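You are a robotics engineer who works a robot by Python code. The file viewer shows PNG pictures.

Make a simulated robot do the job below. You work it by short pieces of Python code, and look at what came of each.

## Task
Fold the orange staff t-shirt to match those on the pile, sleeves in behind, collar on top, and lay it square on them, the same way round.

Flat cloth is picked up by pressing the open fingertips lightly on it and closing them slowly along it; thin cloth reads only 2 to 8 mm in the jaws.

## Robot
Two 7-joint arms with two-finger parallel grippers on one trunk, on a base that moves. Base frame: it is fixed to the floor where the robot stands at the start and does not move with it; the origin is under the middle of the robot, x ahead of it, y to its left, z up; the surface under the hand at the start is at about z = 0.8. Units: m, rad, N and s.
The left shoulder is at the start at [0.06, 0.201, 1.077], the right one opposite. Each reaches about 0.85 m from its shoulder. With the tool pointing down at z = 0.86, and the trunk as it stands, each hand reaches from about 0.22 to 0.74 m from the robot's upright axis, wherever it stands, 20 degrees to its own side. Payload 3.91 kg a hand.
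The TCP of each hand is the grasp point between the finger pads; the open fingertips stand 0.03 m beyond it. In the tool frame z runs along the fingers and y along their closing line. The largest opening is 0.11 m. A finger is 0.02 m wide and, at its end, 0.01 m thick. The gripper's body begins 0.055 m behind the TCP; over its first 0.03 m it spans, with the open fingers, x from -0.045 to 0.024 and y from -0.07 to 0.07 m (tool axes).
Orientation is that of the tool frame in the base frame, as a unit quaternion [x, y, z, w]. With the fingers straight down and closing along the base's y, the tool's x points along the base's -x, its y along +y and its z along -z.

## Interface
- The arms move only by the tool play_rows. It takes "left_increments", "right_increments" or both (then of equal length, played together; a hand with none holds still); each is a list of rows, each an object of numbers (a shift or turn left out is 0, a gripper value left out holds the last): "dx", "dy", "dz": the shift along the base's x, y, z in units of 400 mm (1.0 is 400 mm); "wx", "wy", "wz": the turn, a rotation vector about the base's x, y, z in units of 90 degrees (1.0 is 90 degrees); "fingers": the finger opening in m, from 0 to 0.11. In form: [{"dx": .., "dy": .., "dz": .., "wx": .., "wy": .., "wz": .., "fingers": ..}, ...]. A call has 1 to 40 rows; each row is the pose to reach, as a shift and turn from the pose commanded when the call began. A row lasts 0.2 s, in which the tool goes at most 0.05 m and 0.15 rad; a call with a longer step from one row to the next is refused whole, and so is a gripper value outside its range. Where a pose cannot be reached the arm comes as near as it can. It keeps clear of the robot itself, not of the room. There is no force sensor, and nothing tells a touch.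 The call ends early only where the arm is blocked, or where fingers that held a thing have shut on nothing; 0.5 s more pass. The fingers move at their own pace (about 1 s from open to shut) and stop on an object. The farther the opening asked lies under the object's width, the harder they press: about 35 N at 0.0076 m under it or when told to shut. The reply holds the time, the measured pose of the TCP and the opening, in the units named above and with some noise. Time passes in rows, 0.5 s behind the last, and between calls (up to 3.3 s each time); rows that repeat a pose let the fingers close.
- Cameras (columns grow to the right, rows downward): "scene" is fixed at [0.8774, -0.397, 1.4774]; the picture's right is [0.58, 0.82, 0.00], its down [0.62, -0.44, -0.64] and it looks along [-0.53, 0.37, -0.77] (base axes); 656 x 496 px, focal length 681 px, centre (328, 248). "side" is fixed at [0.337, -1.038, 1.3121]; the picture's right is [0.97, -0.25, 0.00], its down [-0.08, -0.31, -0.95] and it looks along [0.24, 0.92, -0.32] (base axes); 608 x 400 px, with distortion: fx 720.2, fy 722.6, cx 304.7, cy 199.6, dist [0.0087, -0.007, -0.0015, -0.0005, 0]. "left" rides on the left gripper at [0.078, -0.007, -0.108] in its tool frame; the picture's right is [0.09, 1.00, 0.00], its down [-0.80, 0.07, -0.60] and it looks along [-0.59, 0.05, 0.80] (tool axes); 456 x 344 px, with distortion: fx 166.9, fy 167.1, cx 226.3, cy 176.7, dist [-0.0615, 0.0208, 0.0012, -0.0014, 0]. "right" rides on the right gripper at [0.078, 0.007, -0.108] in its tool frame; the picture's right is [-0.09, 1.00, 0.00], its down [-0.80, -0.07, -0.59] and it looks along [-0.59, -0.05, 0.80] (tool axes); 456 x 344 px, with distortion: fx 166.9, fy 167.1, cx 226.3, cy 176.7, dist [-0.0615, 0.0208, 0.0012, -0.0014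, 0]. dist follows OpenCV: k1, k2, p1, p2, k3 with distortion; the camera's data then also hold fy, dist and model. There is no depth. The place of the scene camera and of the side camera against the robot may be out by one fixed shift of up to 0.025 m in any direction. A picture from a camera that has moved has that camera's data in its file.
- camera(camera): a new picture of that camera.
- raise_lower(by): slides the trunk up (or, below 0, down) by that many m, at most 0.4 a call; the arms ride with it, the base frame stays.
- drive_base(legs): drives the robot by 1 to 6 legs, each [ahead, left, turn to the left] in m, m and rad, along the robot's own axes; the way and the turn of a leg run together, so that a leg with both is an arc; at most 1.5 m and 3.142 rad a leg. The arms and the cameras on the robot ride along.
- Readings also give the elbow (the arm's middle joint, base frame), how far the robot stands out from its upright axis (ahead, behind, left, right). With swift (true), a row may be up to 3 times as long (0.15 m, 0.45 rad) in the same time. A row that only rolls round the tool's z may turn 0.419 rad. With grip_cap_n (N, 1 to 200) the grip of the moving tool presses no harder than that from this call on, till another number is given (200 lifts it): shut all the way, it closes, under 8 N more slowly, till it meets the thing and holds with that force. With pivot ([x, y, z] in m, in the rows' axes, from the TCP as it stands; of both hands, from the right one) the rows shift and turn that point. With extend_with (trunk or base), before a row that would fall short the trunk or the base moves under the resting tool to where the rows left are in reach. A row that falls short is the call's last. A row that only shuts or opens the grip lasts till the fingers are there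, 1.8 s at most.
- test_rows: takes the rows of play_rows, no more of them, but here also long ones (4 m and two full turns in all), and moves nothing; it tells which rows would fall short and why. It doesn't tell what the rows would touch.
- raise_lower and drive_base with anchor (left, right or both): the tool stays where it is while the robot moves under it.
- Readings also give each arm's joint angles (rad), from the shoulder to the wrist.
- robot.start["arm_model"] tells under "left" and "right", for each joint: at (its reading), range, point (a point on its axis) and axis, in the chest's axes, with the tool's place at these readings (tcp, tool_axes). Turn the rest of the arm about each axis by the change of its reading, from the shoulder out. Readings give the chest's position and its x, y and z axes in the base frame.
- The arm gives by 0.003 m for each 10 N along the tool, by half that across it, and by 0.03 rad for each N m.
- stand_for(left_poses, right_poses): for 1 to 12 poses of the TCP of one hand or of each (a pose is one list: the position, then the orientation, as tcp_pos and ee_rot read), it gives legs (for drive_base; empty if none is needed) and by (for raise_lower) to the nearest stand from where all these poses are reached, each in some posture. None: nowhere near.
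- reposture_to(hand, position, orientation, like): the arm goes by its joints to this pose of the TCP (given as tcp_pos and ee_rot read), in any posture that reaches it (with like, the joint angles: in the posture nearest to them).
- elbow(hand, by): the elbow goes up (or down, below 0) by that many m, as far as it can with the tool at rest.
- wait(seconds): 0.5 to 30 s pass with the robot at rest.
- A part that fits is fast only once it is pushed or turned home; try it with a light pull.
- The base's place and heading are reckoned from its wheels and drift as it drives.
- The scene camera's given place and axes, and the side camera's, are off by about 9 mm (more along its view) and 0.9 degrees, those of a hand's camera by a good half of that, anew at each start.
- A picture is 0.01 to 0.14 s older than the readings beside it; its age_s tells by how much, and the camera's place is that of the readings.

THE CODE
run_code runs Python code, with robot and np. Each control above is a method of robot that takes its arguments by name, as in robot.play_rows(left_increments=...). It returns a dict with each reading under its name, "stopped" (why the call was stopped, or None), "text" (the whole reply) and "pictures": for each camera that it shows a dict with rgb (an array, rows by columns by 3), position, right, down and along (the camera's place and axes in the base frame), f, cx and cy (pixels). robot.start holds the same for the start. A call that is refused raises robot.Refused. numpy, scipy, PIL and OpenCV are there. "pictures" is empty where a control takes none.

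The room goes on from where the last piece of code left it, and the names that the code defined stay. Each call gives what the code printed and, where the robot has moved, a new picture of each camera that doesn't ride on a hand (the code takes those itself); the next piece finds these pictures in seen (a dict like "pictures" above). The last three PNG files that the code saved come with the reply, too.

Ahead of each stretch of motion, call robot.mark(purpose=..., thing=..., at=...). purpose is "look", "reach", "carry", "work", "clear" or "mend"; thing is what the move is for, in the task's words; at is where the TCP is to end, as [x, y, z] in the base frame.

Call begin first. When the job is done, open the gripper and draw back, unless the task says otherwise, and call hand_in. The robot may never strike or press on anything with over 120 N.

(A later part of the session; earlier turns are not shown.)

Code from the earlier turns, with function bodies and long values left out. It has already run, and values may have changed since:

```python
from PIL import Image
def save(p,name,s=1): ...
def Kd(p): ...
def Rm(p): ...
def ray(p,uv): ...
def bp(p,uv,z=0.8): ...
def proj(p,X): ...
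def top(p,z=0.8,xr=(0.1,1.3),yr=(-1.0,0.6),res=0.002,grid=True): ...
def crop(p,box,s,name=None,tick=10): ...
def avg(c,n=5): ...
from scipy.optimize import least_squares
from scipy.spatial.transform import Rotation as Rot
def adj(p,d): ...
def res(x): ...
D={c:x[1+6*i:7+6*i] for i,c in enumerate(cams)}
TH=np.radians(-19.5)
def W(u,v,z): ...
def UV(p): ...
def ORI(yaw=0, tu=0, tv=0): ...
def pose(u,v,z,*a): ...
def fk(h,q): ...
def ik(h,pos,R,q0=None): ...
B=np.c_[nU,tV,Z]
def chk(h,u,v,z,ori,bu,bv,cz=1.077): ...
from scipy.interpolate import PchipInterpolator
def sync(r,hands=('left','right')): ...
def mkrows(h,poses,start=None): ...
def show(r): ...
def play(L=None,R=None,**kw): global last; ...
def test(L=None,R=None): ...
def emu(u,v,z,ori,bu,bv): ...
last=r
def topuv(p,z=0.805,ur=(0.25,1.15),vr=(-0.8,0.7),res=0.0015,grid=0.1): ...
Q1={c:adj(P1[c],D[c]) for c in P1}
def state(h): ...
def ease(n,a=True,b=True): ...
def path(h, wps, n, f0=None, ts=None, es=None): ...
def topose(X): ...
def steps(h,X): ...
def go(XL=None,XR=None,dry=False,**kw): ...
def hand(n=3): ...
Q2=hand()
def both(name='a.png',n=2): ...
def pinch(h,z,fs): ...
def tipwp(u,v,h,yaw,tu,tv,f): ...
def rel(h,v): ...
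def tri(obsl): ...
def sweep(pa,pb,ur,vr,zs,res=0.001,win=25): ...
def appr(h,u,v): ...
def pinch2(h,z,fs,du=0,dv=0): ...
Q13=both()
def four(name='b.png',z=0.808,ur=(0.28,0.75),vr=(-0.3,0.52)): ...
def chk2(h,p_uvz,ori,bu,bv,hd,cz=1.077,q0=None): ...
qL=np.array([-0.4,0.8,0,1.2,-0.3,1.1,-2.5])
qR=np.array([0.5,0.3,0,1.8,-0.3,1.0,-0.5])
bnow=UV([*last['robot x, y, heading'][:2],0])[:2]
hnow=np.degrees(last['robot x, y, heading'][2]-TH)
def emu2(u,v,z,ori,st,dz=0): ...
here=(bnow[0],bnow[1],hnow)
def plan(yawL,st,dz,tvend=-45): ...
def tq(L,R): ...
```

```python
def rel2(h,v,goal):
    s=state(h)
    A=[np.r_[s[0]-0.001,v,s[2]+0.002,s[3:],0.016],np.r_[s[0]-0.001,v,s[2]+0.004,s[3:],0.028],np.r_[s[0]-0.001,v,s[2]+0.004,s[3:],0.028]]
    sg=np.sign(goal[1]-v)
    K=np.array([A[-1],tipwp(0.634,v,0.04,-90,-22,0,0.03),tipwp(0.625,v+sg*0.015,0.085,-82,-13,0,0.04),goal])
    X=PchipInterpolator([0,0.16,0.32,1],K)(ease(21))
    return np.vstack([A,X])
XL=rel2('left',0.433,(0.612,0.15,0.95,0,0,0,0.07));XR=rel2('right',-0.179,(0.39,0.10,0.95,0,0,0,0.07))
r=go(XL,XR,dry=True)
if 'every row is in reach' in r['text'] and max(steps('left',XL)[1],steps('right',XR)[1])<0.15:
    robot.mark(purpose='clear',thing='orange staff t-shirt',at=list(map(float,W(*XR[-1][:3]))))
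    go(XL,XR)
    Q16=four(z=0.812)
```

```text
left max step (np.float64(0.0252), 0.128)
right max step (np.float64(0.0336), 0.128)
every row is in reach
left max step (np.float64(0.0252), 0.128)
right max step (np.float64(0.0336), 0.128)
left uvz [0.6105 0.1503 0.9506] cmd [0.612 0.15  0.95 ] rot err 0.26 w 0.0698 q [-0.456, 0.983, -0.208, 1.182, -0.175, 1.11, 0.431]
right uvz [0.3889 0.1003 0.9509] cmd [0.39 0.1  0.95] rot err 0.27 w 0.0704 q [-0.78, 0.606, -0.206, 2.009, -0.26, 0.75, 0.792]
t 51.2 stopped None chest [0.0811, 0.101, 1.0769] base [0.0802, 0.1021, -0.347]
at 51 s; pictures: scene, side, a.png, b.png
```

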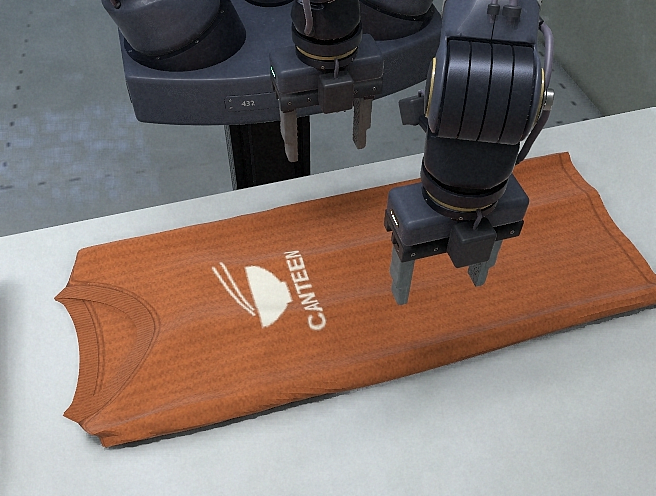

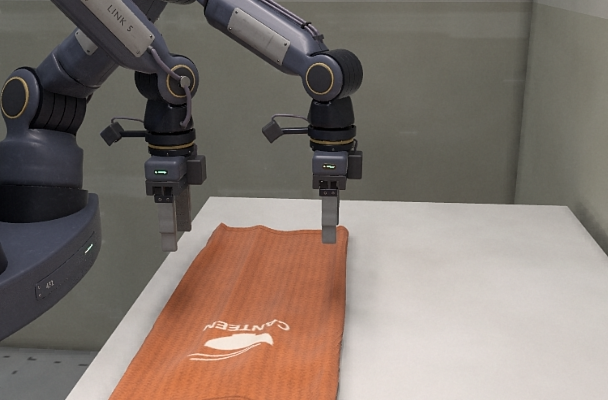

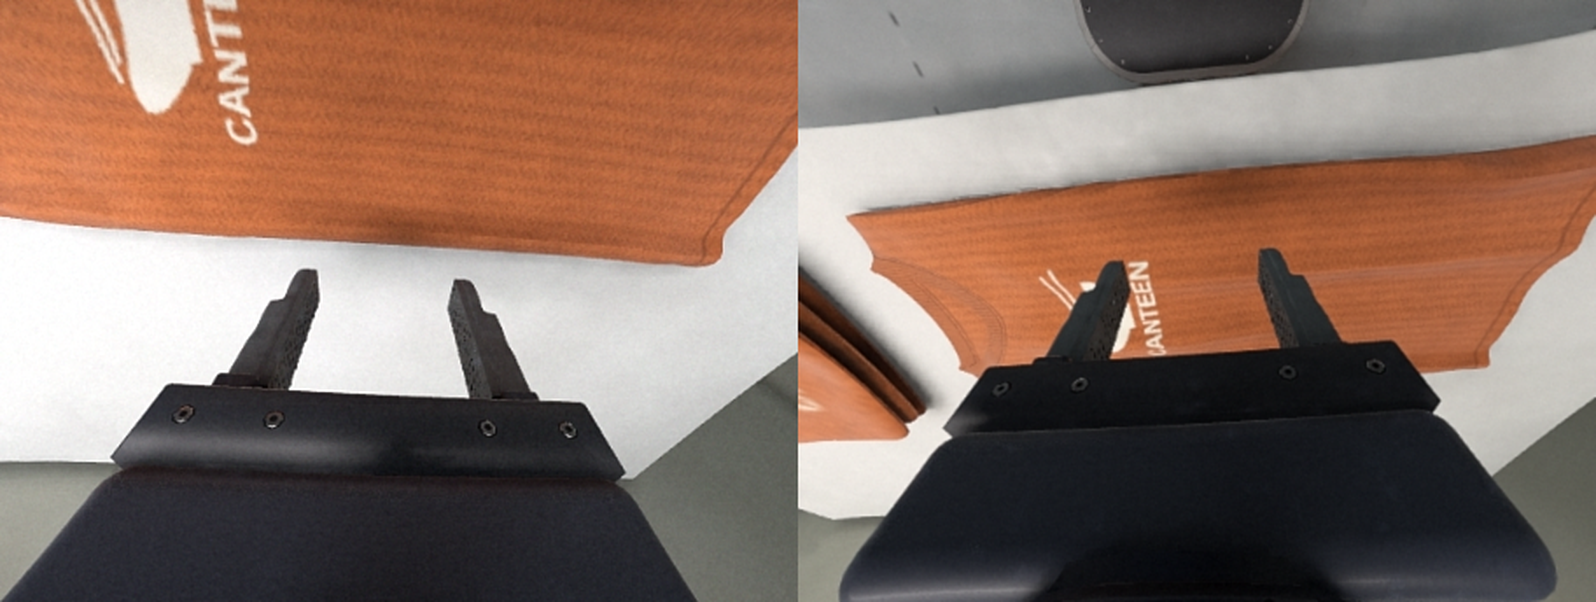

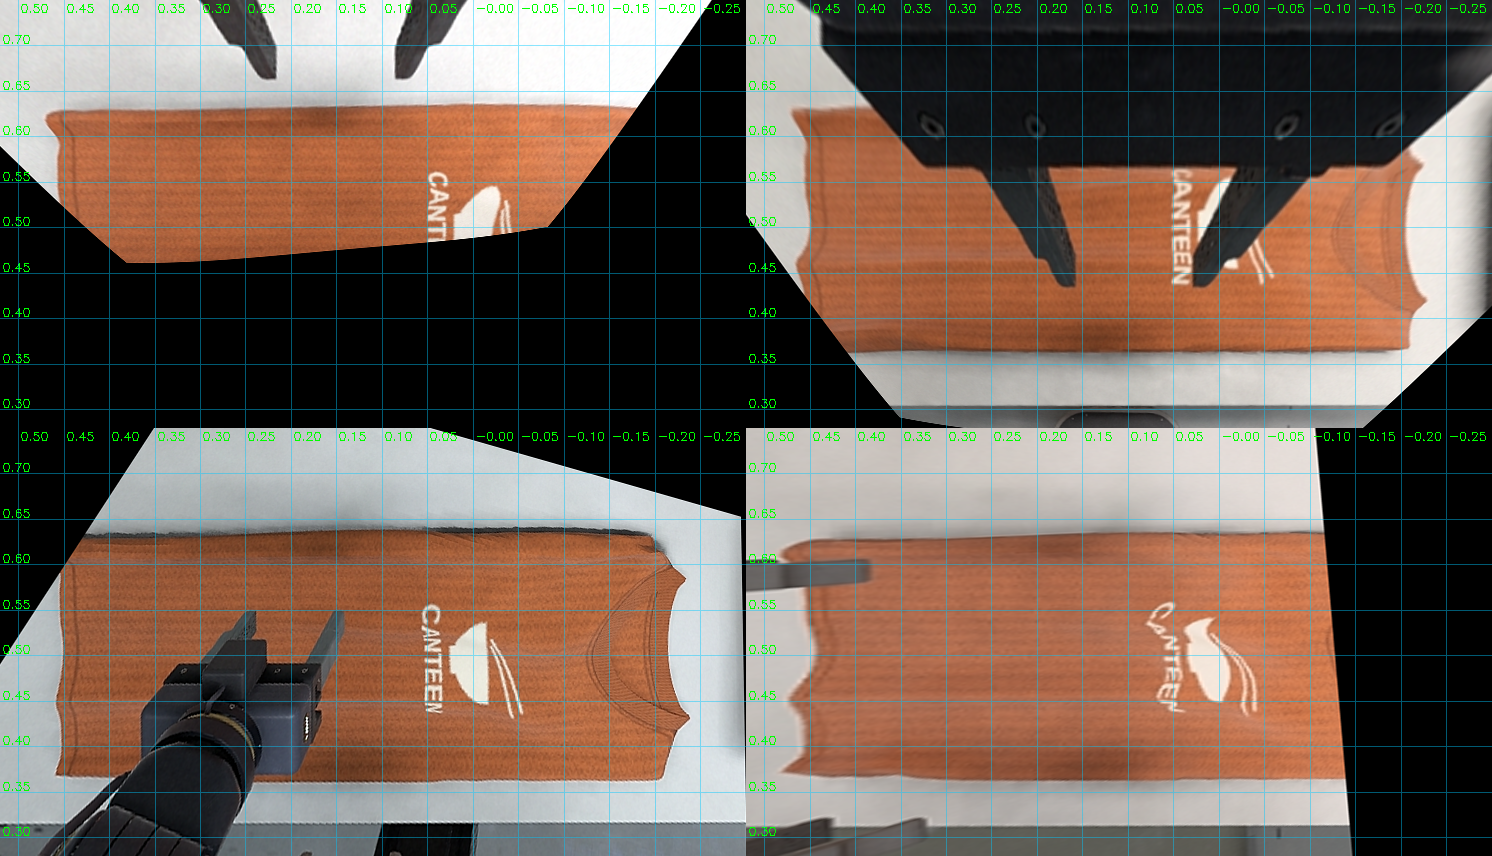

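```python
VF=0.123
robot.mark(purpose='reach',thing='orange staff t-shirt, middle of the strip',at=list(map(float,W(0.389,VF,0.831))))
def appr3(h,u,v):
    X=path(h,[(u,v,0.885,0,0,0,0.07),(u,v,0.846,0,0,0,0.07)],7,ts=[0.6,1])
    return np.vstack([X,[u,v,0.837,0,0,0,0.07],[u,v,0.831,0,0,0,0.07]])
XL,XR=appr3('left',0.610,VF),appr3('right',0.390,VF)
r=go(XL,XR,dry=True)
if 'every row is in reach' in r['text']:
    go(XL,XR)
    Q17=both()
```

```text
left max step (np.float64(0.0201), 0.0)
right max step (np.float64(0.0197), 0.0)
every row is in reach
left max step (np.float64(0.0201), 0.0)
right max step (np.float64(0.0197), 0.0)
left uvz [0.6081 0.1234 0.8343] cmd [0.61  0.123 0.831] rot err 0.17 w 0.0698 q [-0.429, 1.211, -0.204, 1.166, -0.175, 0.901, 0.475]
right uvz [0.3887 0.1235 0.8341] cmd [0.39  0.123 0.831] rot err 0.32 w 0.0704 q [-0.756, 0.96, -0.223, 1.988, -0.271, 0.419, 0.853]
t 53.5 stopped None chest [0.0805, 0.1012, 1.0773] base [0.0802, 0.102, -0.347]
at 53 s; pictures: scene, side, a.png
```

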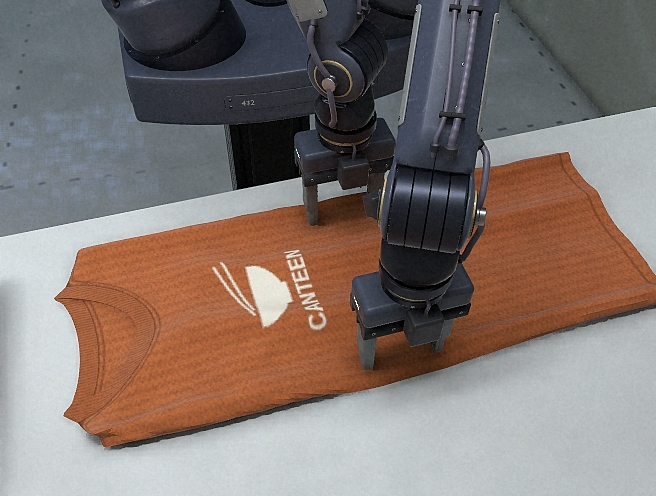

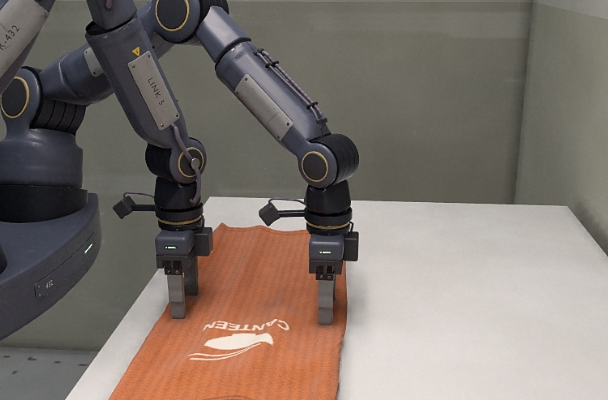

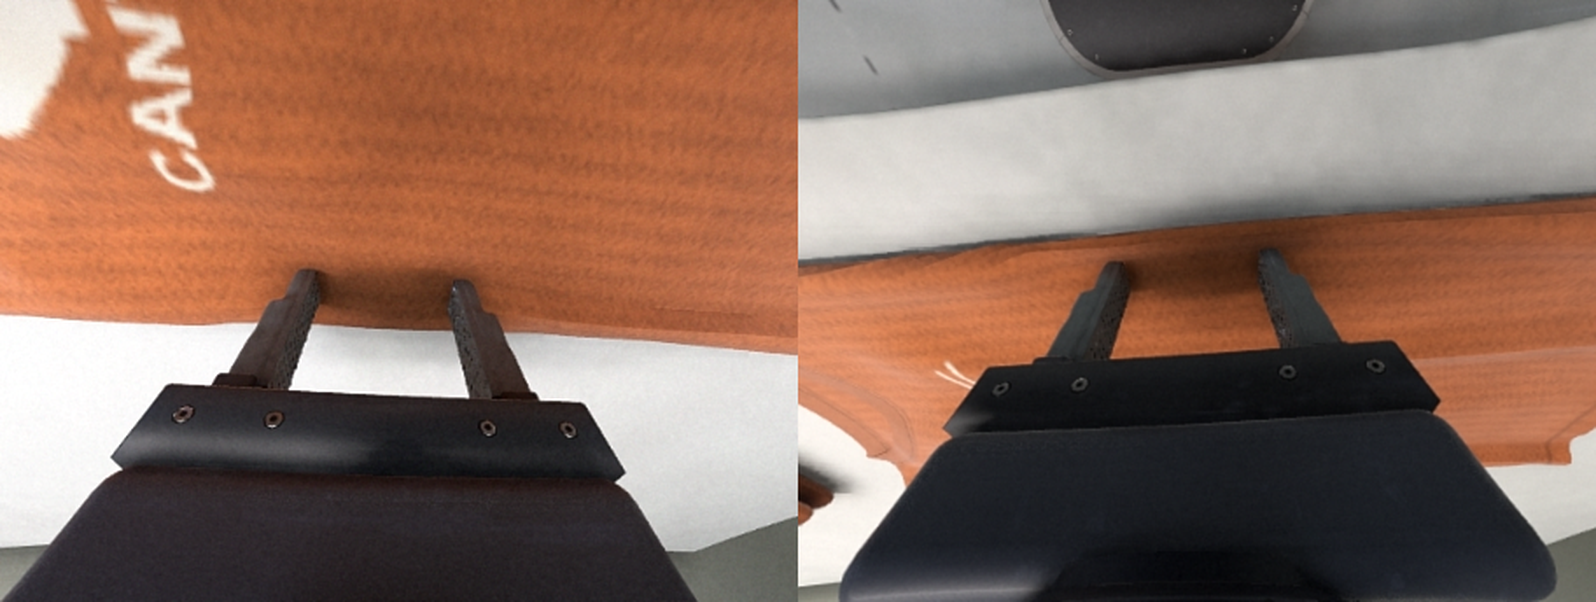

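```python
fs=[0.064,0.058,0.052,0.046,0.040,0.034,0.028,0.022,0.016,0.0,0.0]
robot.mark(purpose='work',thing='orange staff t-shirt, middle of the strip',at=list(map(float,W(0.39,VF,0.8305))))
go(pinch('left',0.8305,fs),pinch('right',0.8305,fs))
Q18=both()
crop(Q18['right'],(150,90,300,195),7,'b.png')
```

```text
left max step (np.float64(0.0005), 0.0)
right max step (np.float64(0.0005), 0.0)
left uvz [0.609  0.1233 0.8344] cmd [0.61   0.123  0.8305] rot err 0.3 w 0.0087 q [-0.433, 1.211, -0.209, 1.166, -0.176, 0.895, 0.482]
right uvz [0.3894 0.1237 0.8343] cmd [0.39   0.123  0.8305] rot err 0.38 w 0.0081 q [-0.75, 0.958, -0.22, 1.986, -0.271, 0.419, 0.846]
t 62.0 stopped None chest [0.0805, 0.1014, 1.077] base [0.0802, 0.1021, -0.347]
at 62 s; pictures: scene, side, a.png, b.png
```

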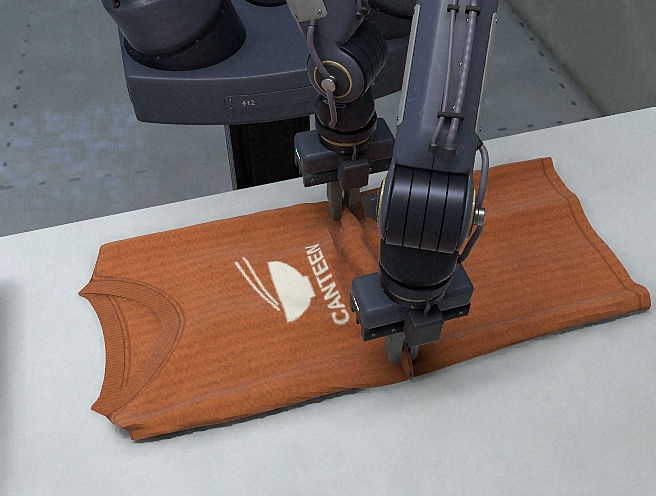

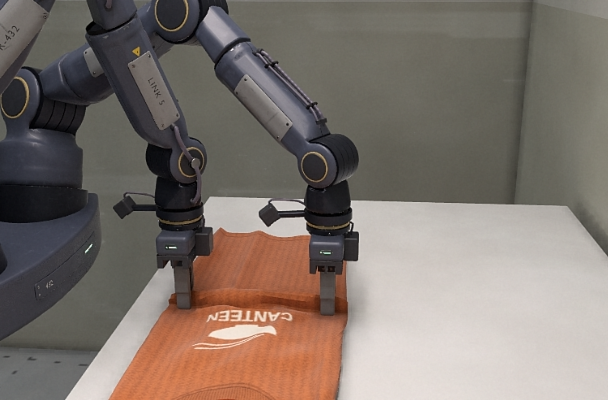

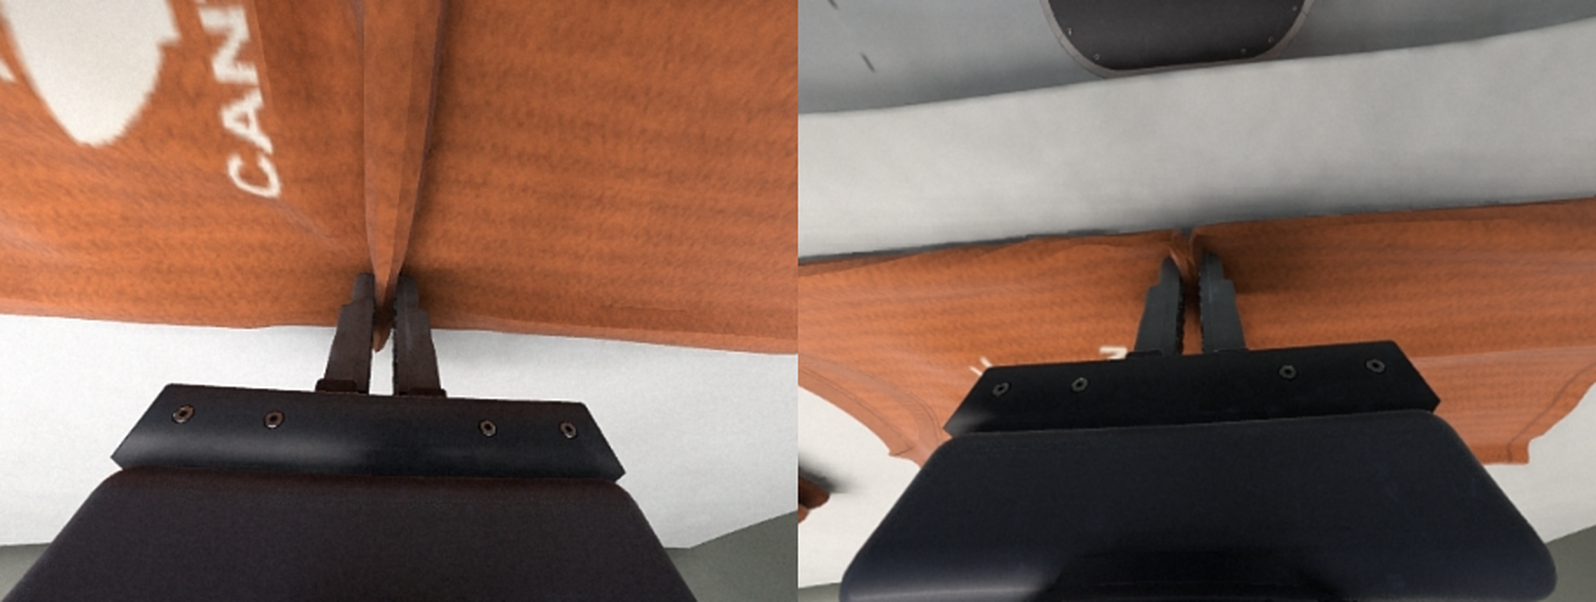

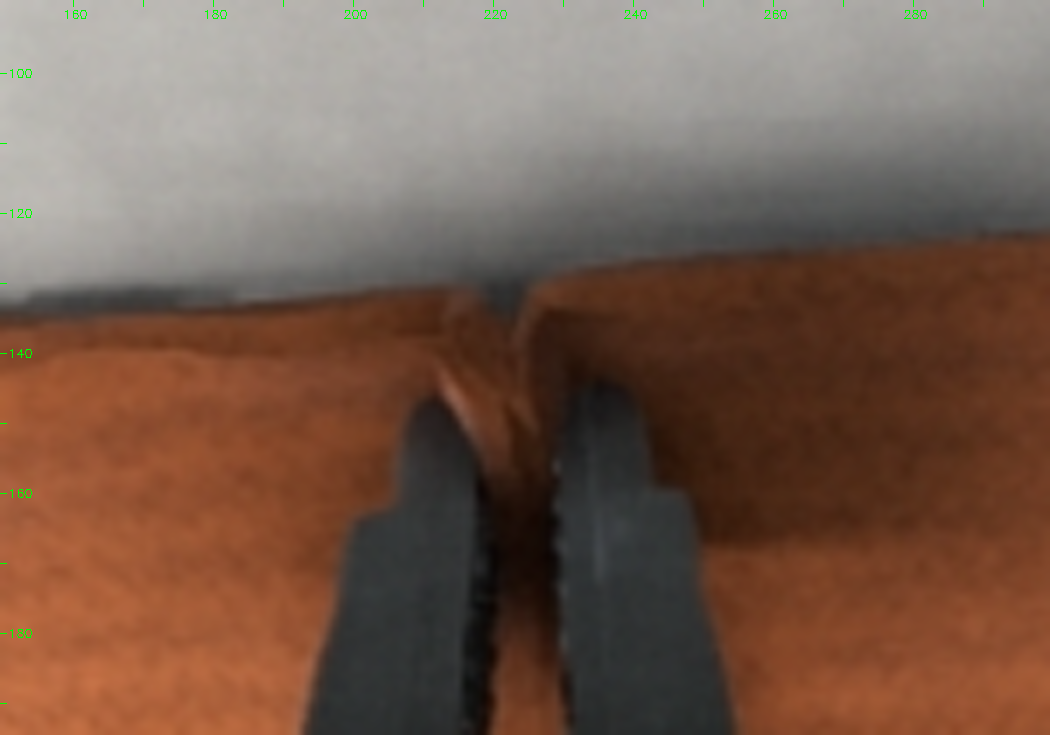

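```python
ims=[]
for z in [0.15,0.3]:
    ims.append(np.hstack([topuv(q,z,(-0.3,0.45),(-0.3,0.55),0.002) for q in (Q13['left'],Q13['right'],Q16['right'])]))
Image.fromarray(np.vstack(ims)).save('a.png')
def plan2(st,dz,tv0=-25,tvend=-45):
    L=[];R=[]
    L.append(emu2(0.61,VF,1.05,(0,0,0),here,dz)); R.append(emu2(0.39,VF,1.05,(0,0,0),here,dz))
    for v,z,tv in [(-0.655,1.228,tv0),(-0.64,1.18,tv0-2),(-0.49,1.04,-33),(-0.315,0.89,tvend),(-0.27,0.92,tvend+5)]:
        L.append(emu2(0.628,v-0.008,z,(0,0,tv),st,dz)); R.append(emu2(0.408,v,z,(0,0,tv),st,dz))
    return L,R
for tv0 in[-15,-25]:
  for st in [(0.04,-0.48,-8),(0.04,-0.51,-8),(0.04,-0.48,-12),(0.04,-0.50,-12),(0.035,-0.47,-16),(0.035,-0.49,-16),(0.045,-0.52,0),(0.05,-0.50,0)]:
    print(tv0,st,tq(*plan2(st,0.065,tv0)))
```

```text
-15 (0.04, -0.48, -8) left hand would fall short: row 2 (row 2: joint 4 at its end (1 is at the shoulder); short by 0.01 m and 0.017 rad; another posture of the arm reaches
-15 (0.04, -0.51, -8) right hand would fall short: row 5, 6 (row 5: joint 6 at its end (1 is at the shoulder); short by 0.004 m and 0.0 rad; no clear posture reaches the la
-15 (0.04, -0.48, -12) right hand would fall short: row 6 (row 6: joint 6 at its end (1 is at the shoulder); short by 0.021 m and 0.035 rad; no clear posture reaches the las
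-15 (0.04, -0.5, -12) right hand would fall short: row 5, 6 (row 5: joint 6 at its end (1 is at the shoulder); short by 0.005 m and 0.0 rad; no clear posture reaches the la
-15 (0.035, -0.47, -16) right hand would fall short: row 6 (row 6: joint 4, 6 at its end (1 is at the shoulder); short by 0.027 m and 0.035 rad; no clear posture reaches the 
-15 (0.035, -0.49, -16) right hand would fall short: row 5, 6 (row 5: joint 4, 6 at its end (1 is at the shoulder); short by 0.009 m and 0.0 rad; no clear posture reaches the
-15 (0.045, -0.52, 0) left hand would fall short: row 2 (row 2: joint 4 at its end (1 is at the shoulder); short by 0.017 m and 0.017 rad; another posture of the arm reache
-15 (0.05, -0.5, 0) left hand would fall short: row 2 (row 2: joint 4 at its end (1 is at the shoulder); short by 0.025 m and 0.017 rad; another posture of the arm reache
-25 (0.04, -0.48, -8) every row is in reach
-25 (0.04, -0.51, -8) right hand would fall short: row 5, 6 (row 5: joint 6 at its end (1 is at the shoulder); short by 0.004 m and 0.0 rad; no clear posture reaches the la
-25 (0.04, -0.48, -12) right hand would fall short: row 6 (row 6: joint 6 at its end (1 is at the shoulder); short by 0.021 m and 0.035 rad; no clear posture reaches the las
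-25 (0.04, -0.5, -12) right hand would fall short: row 5, 6 (row 5: joint 6 at its end (1 is at the shoulder); short by 0.005 m and 0.0 rad; no clear posture reaches the la
-25 (0.035, -0.47, -16) right hand would fall short: row 6 (row 6: joint 4, 6 at its end (1 is at the shoulder); short by 0.027 m and 0.035 rad; no clear posture reaches the 
-25 (0.035, -0.49, -16) right hand would fall short: row 5, 6 (row 5: joint 4, 6 at its end (1 is at the shoulder); short by 0.009 m and 0.0 rad; no clear posture reaches the
-25 (0.045, -0.52, 0) right hand would fall short: row 6 (row 6: joint 6 at its end (1 is at the shoulder); short by 0.028 m and 0.035 rad; no clear posture reaches the las
-25 (0.05, -0.5, 0) every row is in reach
at 62 s; pictures: scene, side, a.png
```

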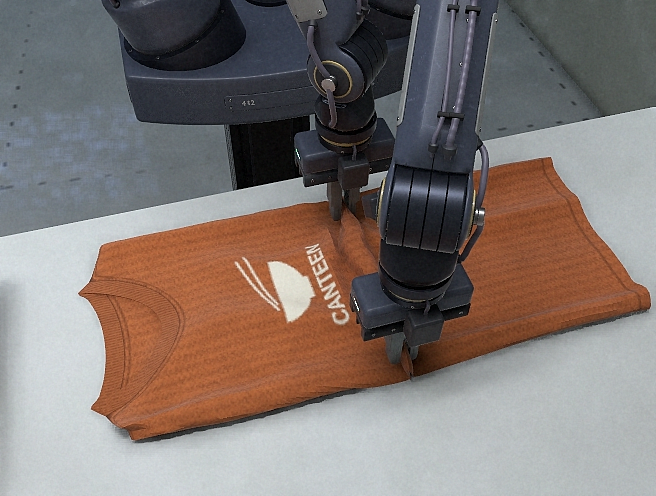

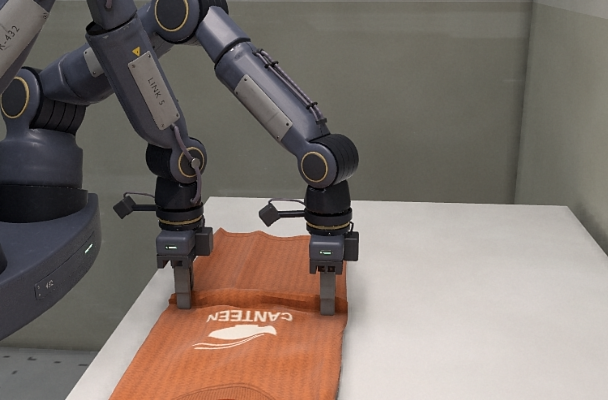

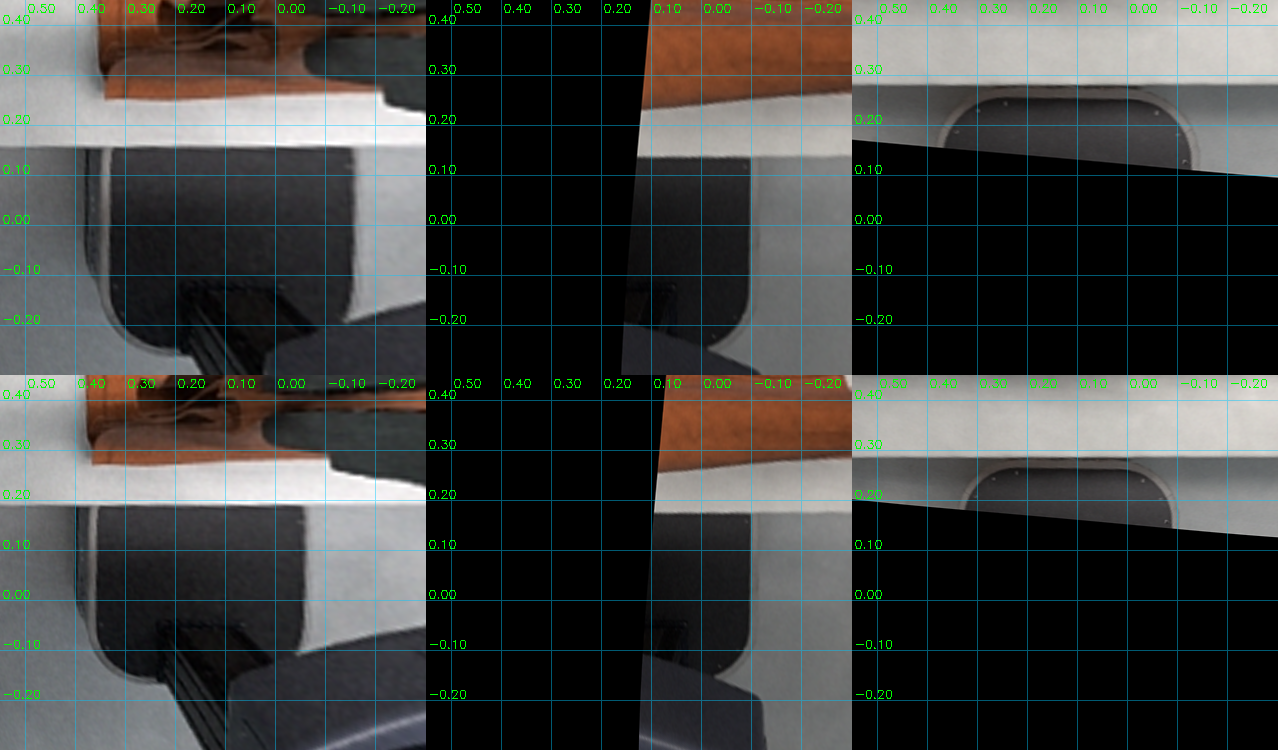

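```python
STAND=(0.055,-0.47,-8)
for st in [STAND,(0.045,-0.455,-7),(0.045,-0.485,-9)]: print(st,tq(*plan2(st,0.065,-25)))
pL=emu2(0.628,-0.663,1.232,(0,0,-24),STAND); pR=emu2(0.408,-0.655,1.232,(0,0,-24),STAND)
def tostate(p):
    s=least_squares(lambda a:(ORI(*a)*p[1].inv()).as_rotvec(),np.zeros(3)); return np.r_[UV(p[0]),s.x,0]
gL,gR=tostate(pL),tostate(pR); print(gL.round(3),gR.round(3))
robot.mark(purpose='carry',thing='orange staff t-shirt',at=list(map(float,W(*gR[:3]))))
r=robot.raise_lower(by=0.062); last=r; show(r); sync(r)
Q19=both()
```

```text
(0.055, -0.47, -8) every row is in reach
(0.045, -0.455, -7) every row is in reach
(0.045, -0.485, -9) right hand would fall short: row 6 (row 6: joint 6 at its end (1 is at the shoulder); short by 0.007 m and 0.017 rad; no clear posture reaches the las
[ 6.3500e-01  8.0000e-03  1.2320e+00  6.9660e+00  3.0910e+00 -2.3812e+01
  0.0000e+00] [ 4.1600e-01 -1.4000e-02  1.2320e+00  6.9660e+00  3.0910e+00 -2.3812e+01
  0.0000e+00]
left uvz [0.6089 0.1231 0.8926] cmd [0.61   0.123  0.8305] rot err 0.3 w 0.0084 q [-0.428, 1.213, -0.201, 1.171, -0.187, 0.888, 0.489]
right uvz [0.3887 0.1238 0.8925] cmd [0.39   0.123  0.8305] rot err 0.23 w 0.0081 q [-0.757, 0.969, -0.225, 1.988, -0.264, 0.41, 0.845]
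t 63.3 stopped None chest [0.0816, 0.1009, 1.1387] base [0.0802, 0.102, -0.347]
at 63 s; pictures: scene, side, a.png
```

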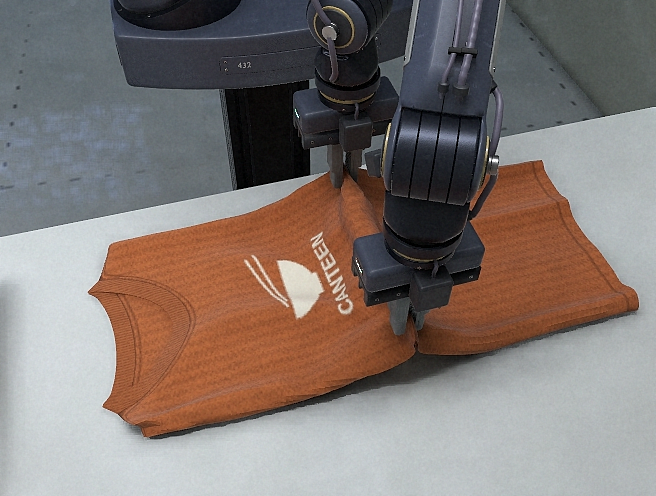

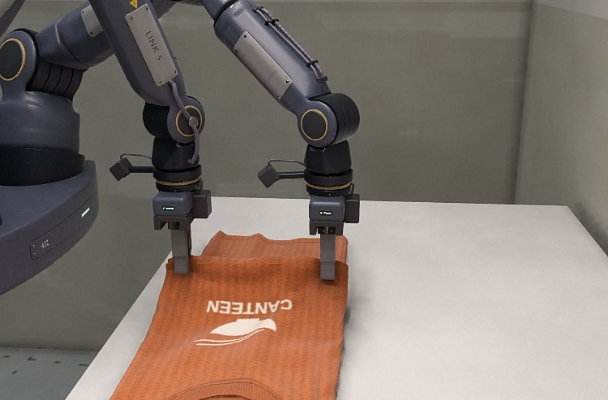

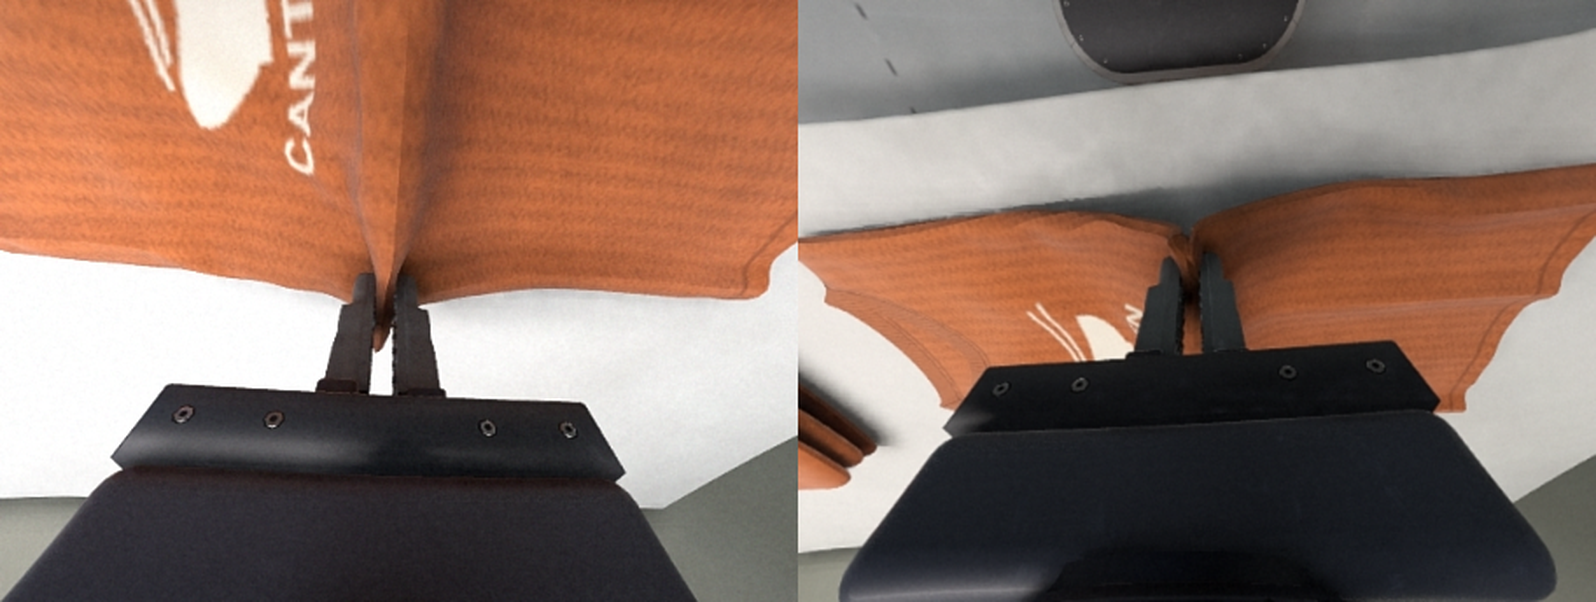

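```python
XL=path('left',[(0.612,0.055,1.07,1,0.5,-9,0),gL],20)
XR=path('right',[(0.392,0.051,1.07,1,0.5,-9,0),gR],20,ts=None)
# keep the two hands the same distance apart all the way
mid=(XL[:,:3]+XR[:,:3])/2; yaw=np.radians(XL[:,3]*np.degrees(np.arctan2(gL[1]-gR[1],gL[0]-gR[0]))/gL[3])
half=0.1102*np.c_[np.cos(yaw),np.sin(yaw),0*yaw]
XL[:,:3]=mid+half; XR[:,:3]=mid-half; XR[:,3:6]=XL[:,3:6]
r=go(XL,XR,dry=True)
if 'every row is in reach' in r['text']:
    go(XL,XR)
    Q20=both()
```

```text
left max step (np.float64(0.0231), 0.034)
right max step (np.float64(0.0233), 0.034)
every row is in reach
left max step (np.float64(0.0231), 0.034)
right max step (np.float64(0.0233), 0.034)
left uvz [0.635  0.0075 1.2323] cmd [0.6352 0.0077 1.232 ] rot err 0.6 w 0.0084 q [-0.536, 1.061, -0.024, 0.436, 0.052, 1.564, 0.656]
right uvz [ 0.416  -0.0147  1.2324] cmd [ 0.4158 -0.0136  1.232 ] rot err 0.23 w 0.0077 q [-0.925, 0.297, -0.316, 1.653, -0.559, 1.625, 0.539]
t 68.3 stopped None chest [0.081, 0.1004, 1.1387] base [0.0802, 0.1021, -0.347]
at 69 s; pictures: scene, side, a.png
```

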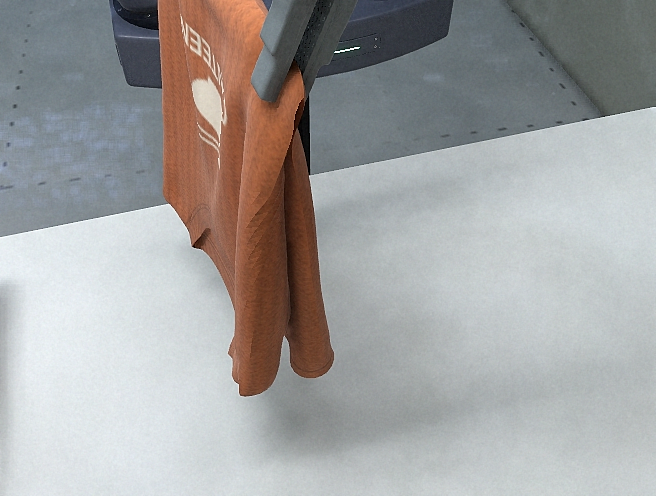

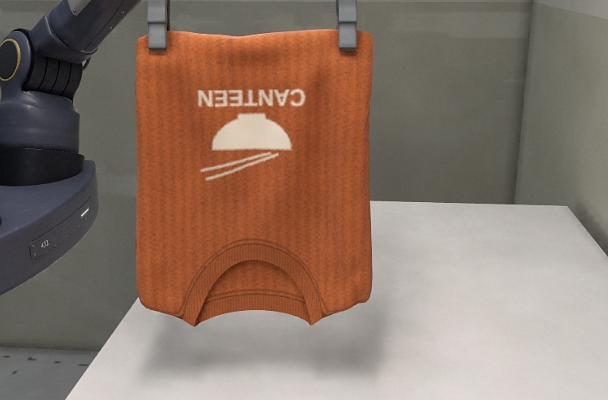

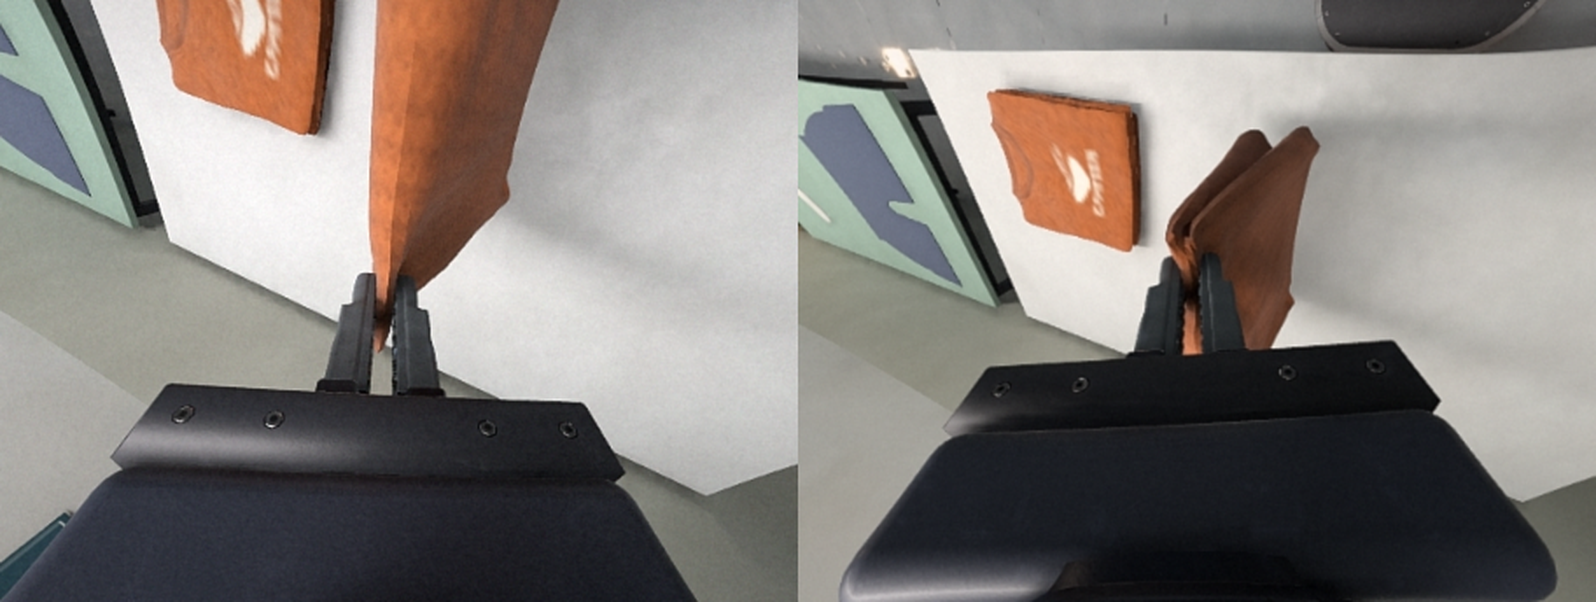

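```python
Q20=hand(5)
for c in('scene','side'): Q20[c]=adj(avg(c,4),D[c])
crop(Q20['scene'],(140,150,360,410),4,'a.png')
crop(Q20['right'],(90,35,320,200),5.5,'b.png')
Image.fromarray(np.hstack([topuv(q,0.858,(0.33,0.73),(-0.70,-0.25),0.0008,0.05) for q in (Q20['left'],Q20['right'],Q1['right'])])).save('c.png')
print('collar near',tri([(Q20['scene'],(193,246)),(Q20['side'],(194,326))]))
print('collar far',tri([(Q20['scene'],(229,353)),(Q20['side'],(311,326))]))
print('shoulder far',tri([(Q20['scene'],(243,395)),(Q20['side'],(366,301))]))
print('shoulder near',tri([(Q20['scene'],(165,200)),(Q20['side'],(142,305))]))
```

```text
collar near (array([ 0.45524092, -0.07027649,  0.87744614]), [0.8, 0.8])
collar far (array([ 0.59993275, -0.05744324,  0.87680492]), [0.5, 0.4])
shoulder far (array([ 0.66705079, -0.05383854,  0.91180314]), [0.5, 0.4])
shoulder near (array([ 0.40125409, -0.08901475,  0.90924422]), [3.8, 3.4])
at 69 s; pictures: a.png, b.png, c.png
```

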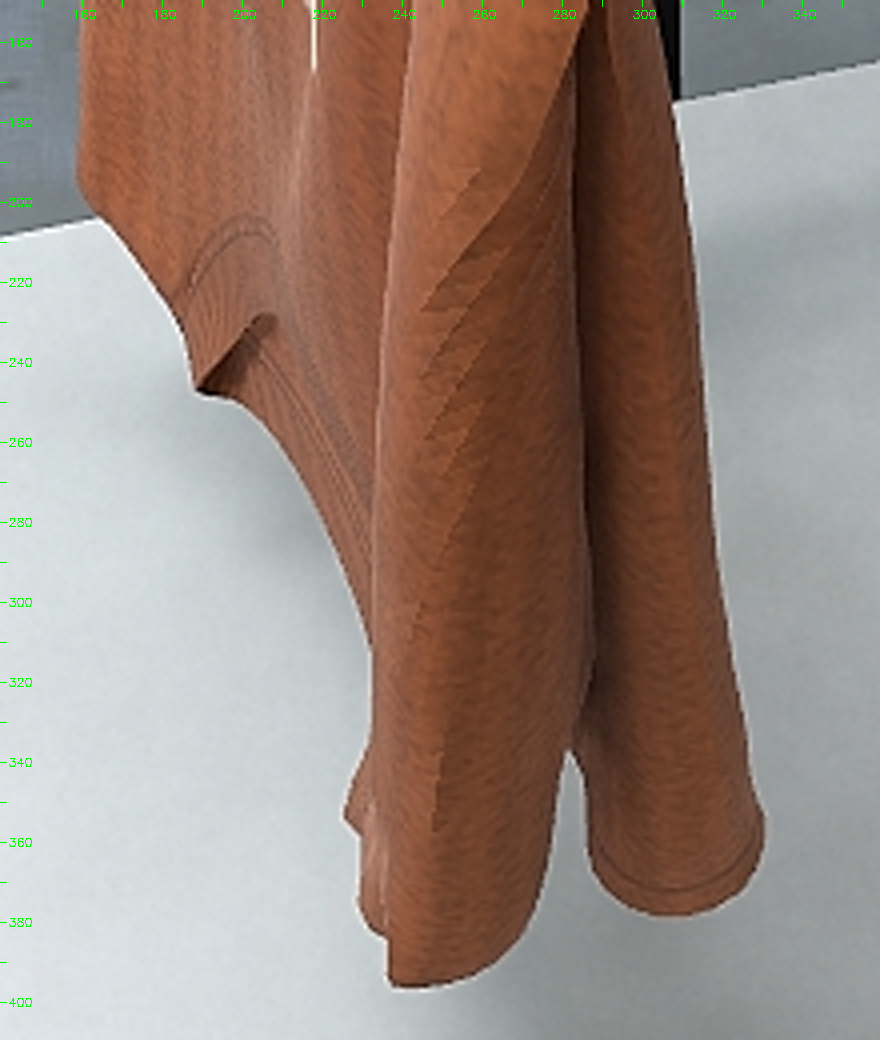

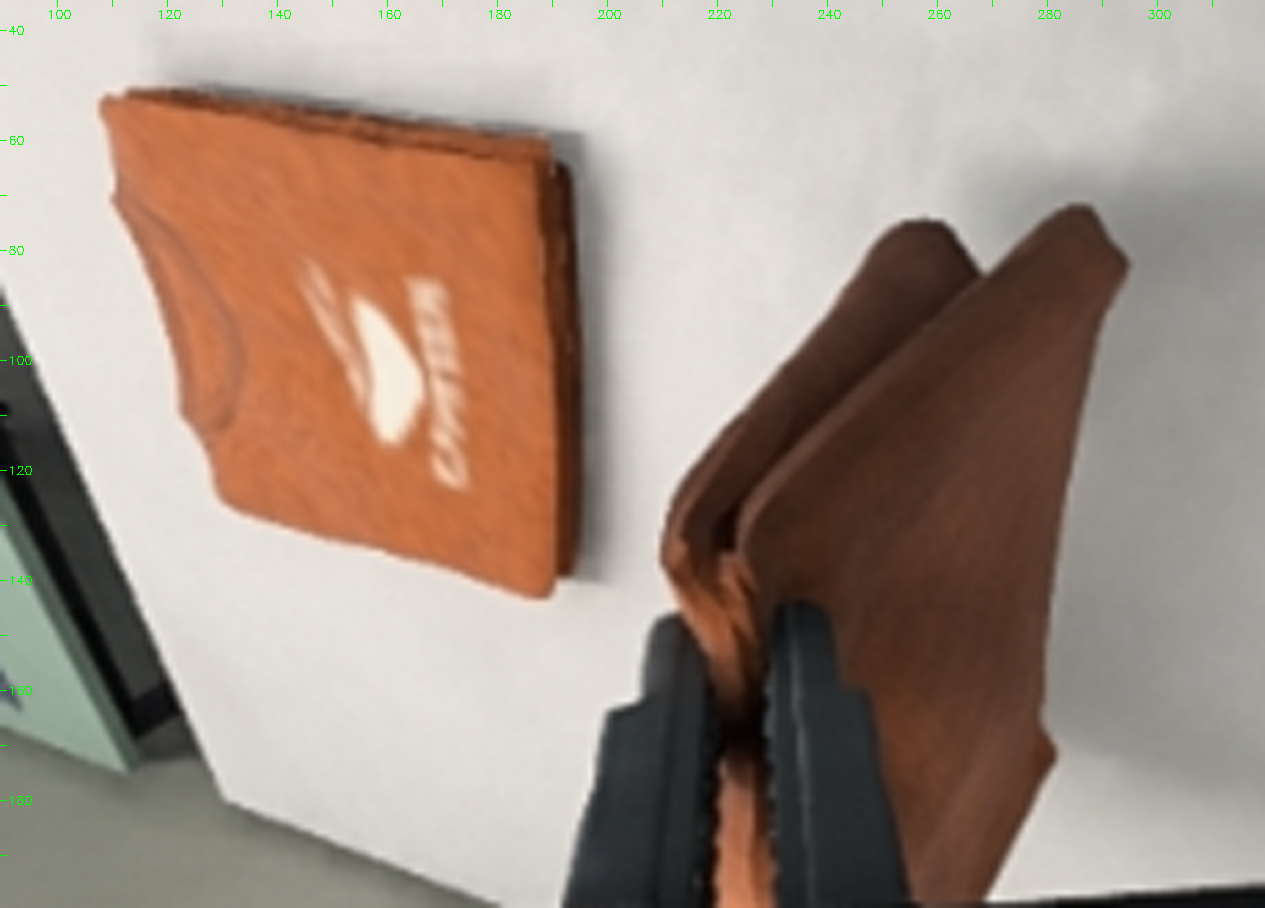

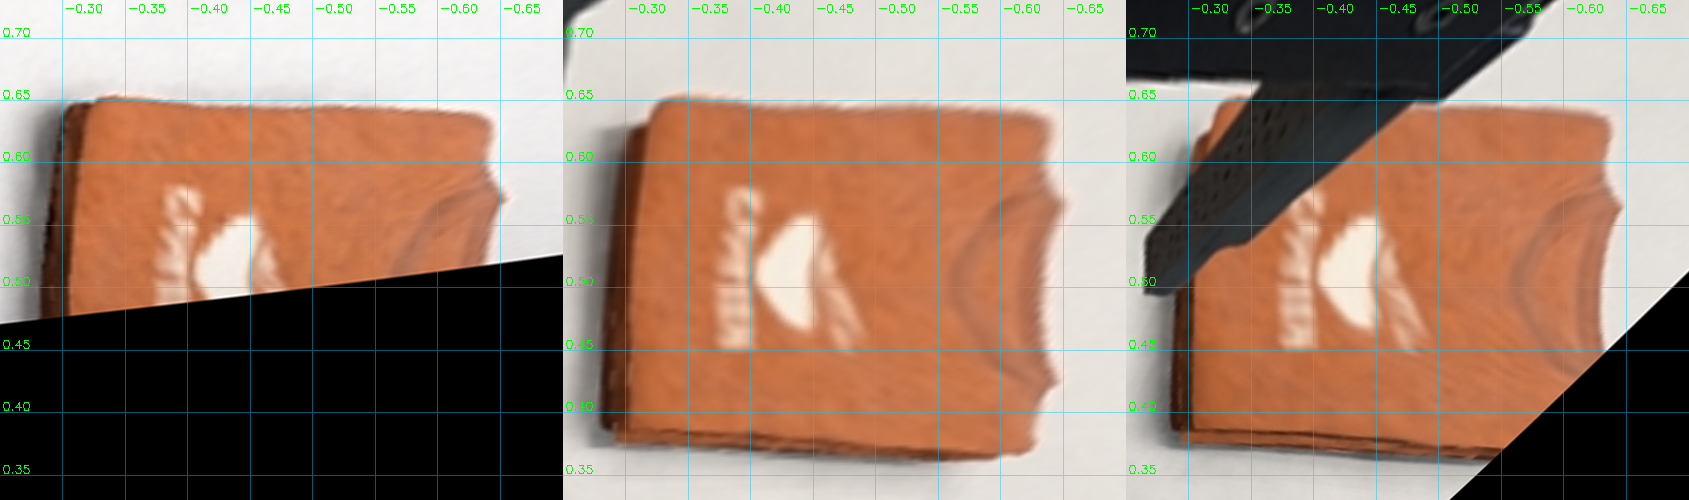

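```python
bx,by,bh=last['robot x, y, heading']
th=TH+np.radians(STAND[2])-bh
d=Rot.from_rotvec([0,0,-bh]).apply(W(STAND[0],STAND[1],0)-[bx,by,0])[:2]
V=np.array([[np.sin(th),-(1-np.cos(th))],[1-np.cos(th),np.sin(th)]])/th
a=np.linalg.solve(V,d); print(a,th)
robot.mark(purpose='carry',thing='orange staff t-shirt',at=list(map(float,W(0.408,-0.655,1.232))))
r=robot.drive_base(legs=[[float(a[0]),float(a[1]),float(th)]]); last=r; sync(r); show(r)
print(UV([*r['robot x, y, heading'][:2],0]),np.degrees(r['robot x, y, heading'][2]-TH),state('left').round(3),state('right').round(3))
Q21=both(n=3)
Image.fromarray(np.hstack([topuv(q,0.858,(0.25,0.8),(-0.95,-0.2),0.001,0.05) for q in (Q21['left'],Q21['right'])])).save('b.png')
```

```text
[ 0.0568242  -0.59087935] -0.13296554429844065
left uvz [ 0.6209 -0.6613  1.2328] cmd [ 0.6209 -0.6613  1.2328] rot err 0.0 w 0.0084 q [-0.538, 1.059, -0.024, 0.438, 0.052, 1.564, 0.658]
right uvz [ 0.4012 -0.6534  1.2327] cmd [ 0.4012 -0.6534  1.2327] rot err 0.0 w 0.0077 q [-0.925, 0.297, -0.316, 1.653, -0.559, 1.625, 0.538]
t 72.6 stopped None chest [-0.1082, -0.4568, 1.1387] base [-0.1138, -0.4519, -0.493]
[ 0.04357472 -0.46396691  0.        ] -8.746819299949586 [  0.621  -0.661   1.233  -0.632  -0.571 -24.077] [  0.401  -0.653   1.233  -0.348  -0.183 -23.901]
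at 73 s; pictures: scene, side, a.png, b.png
```

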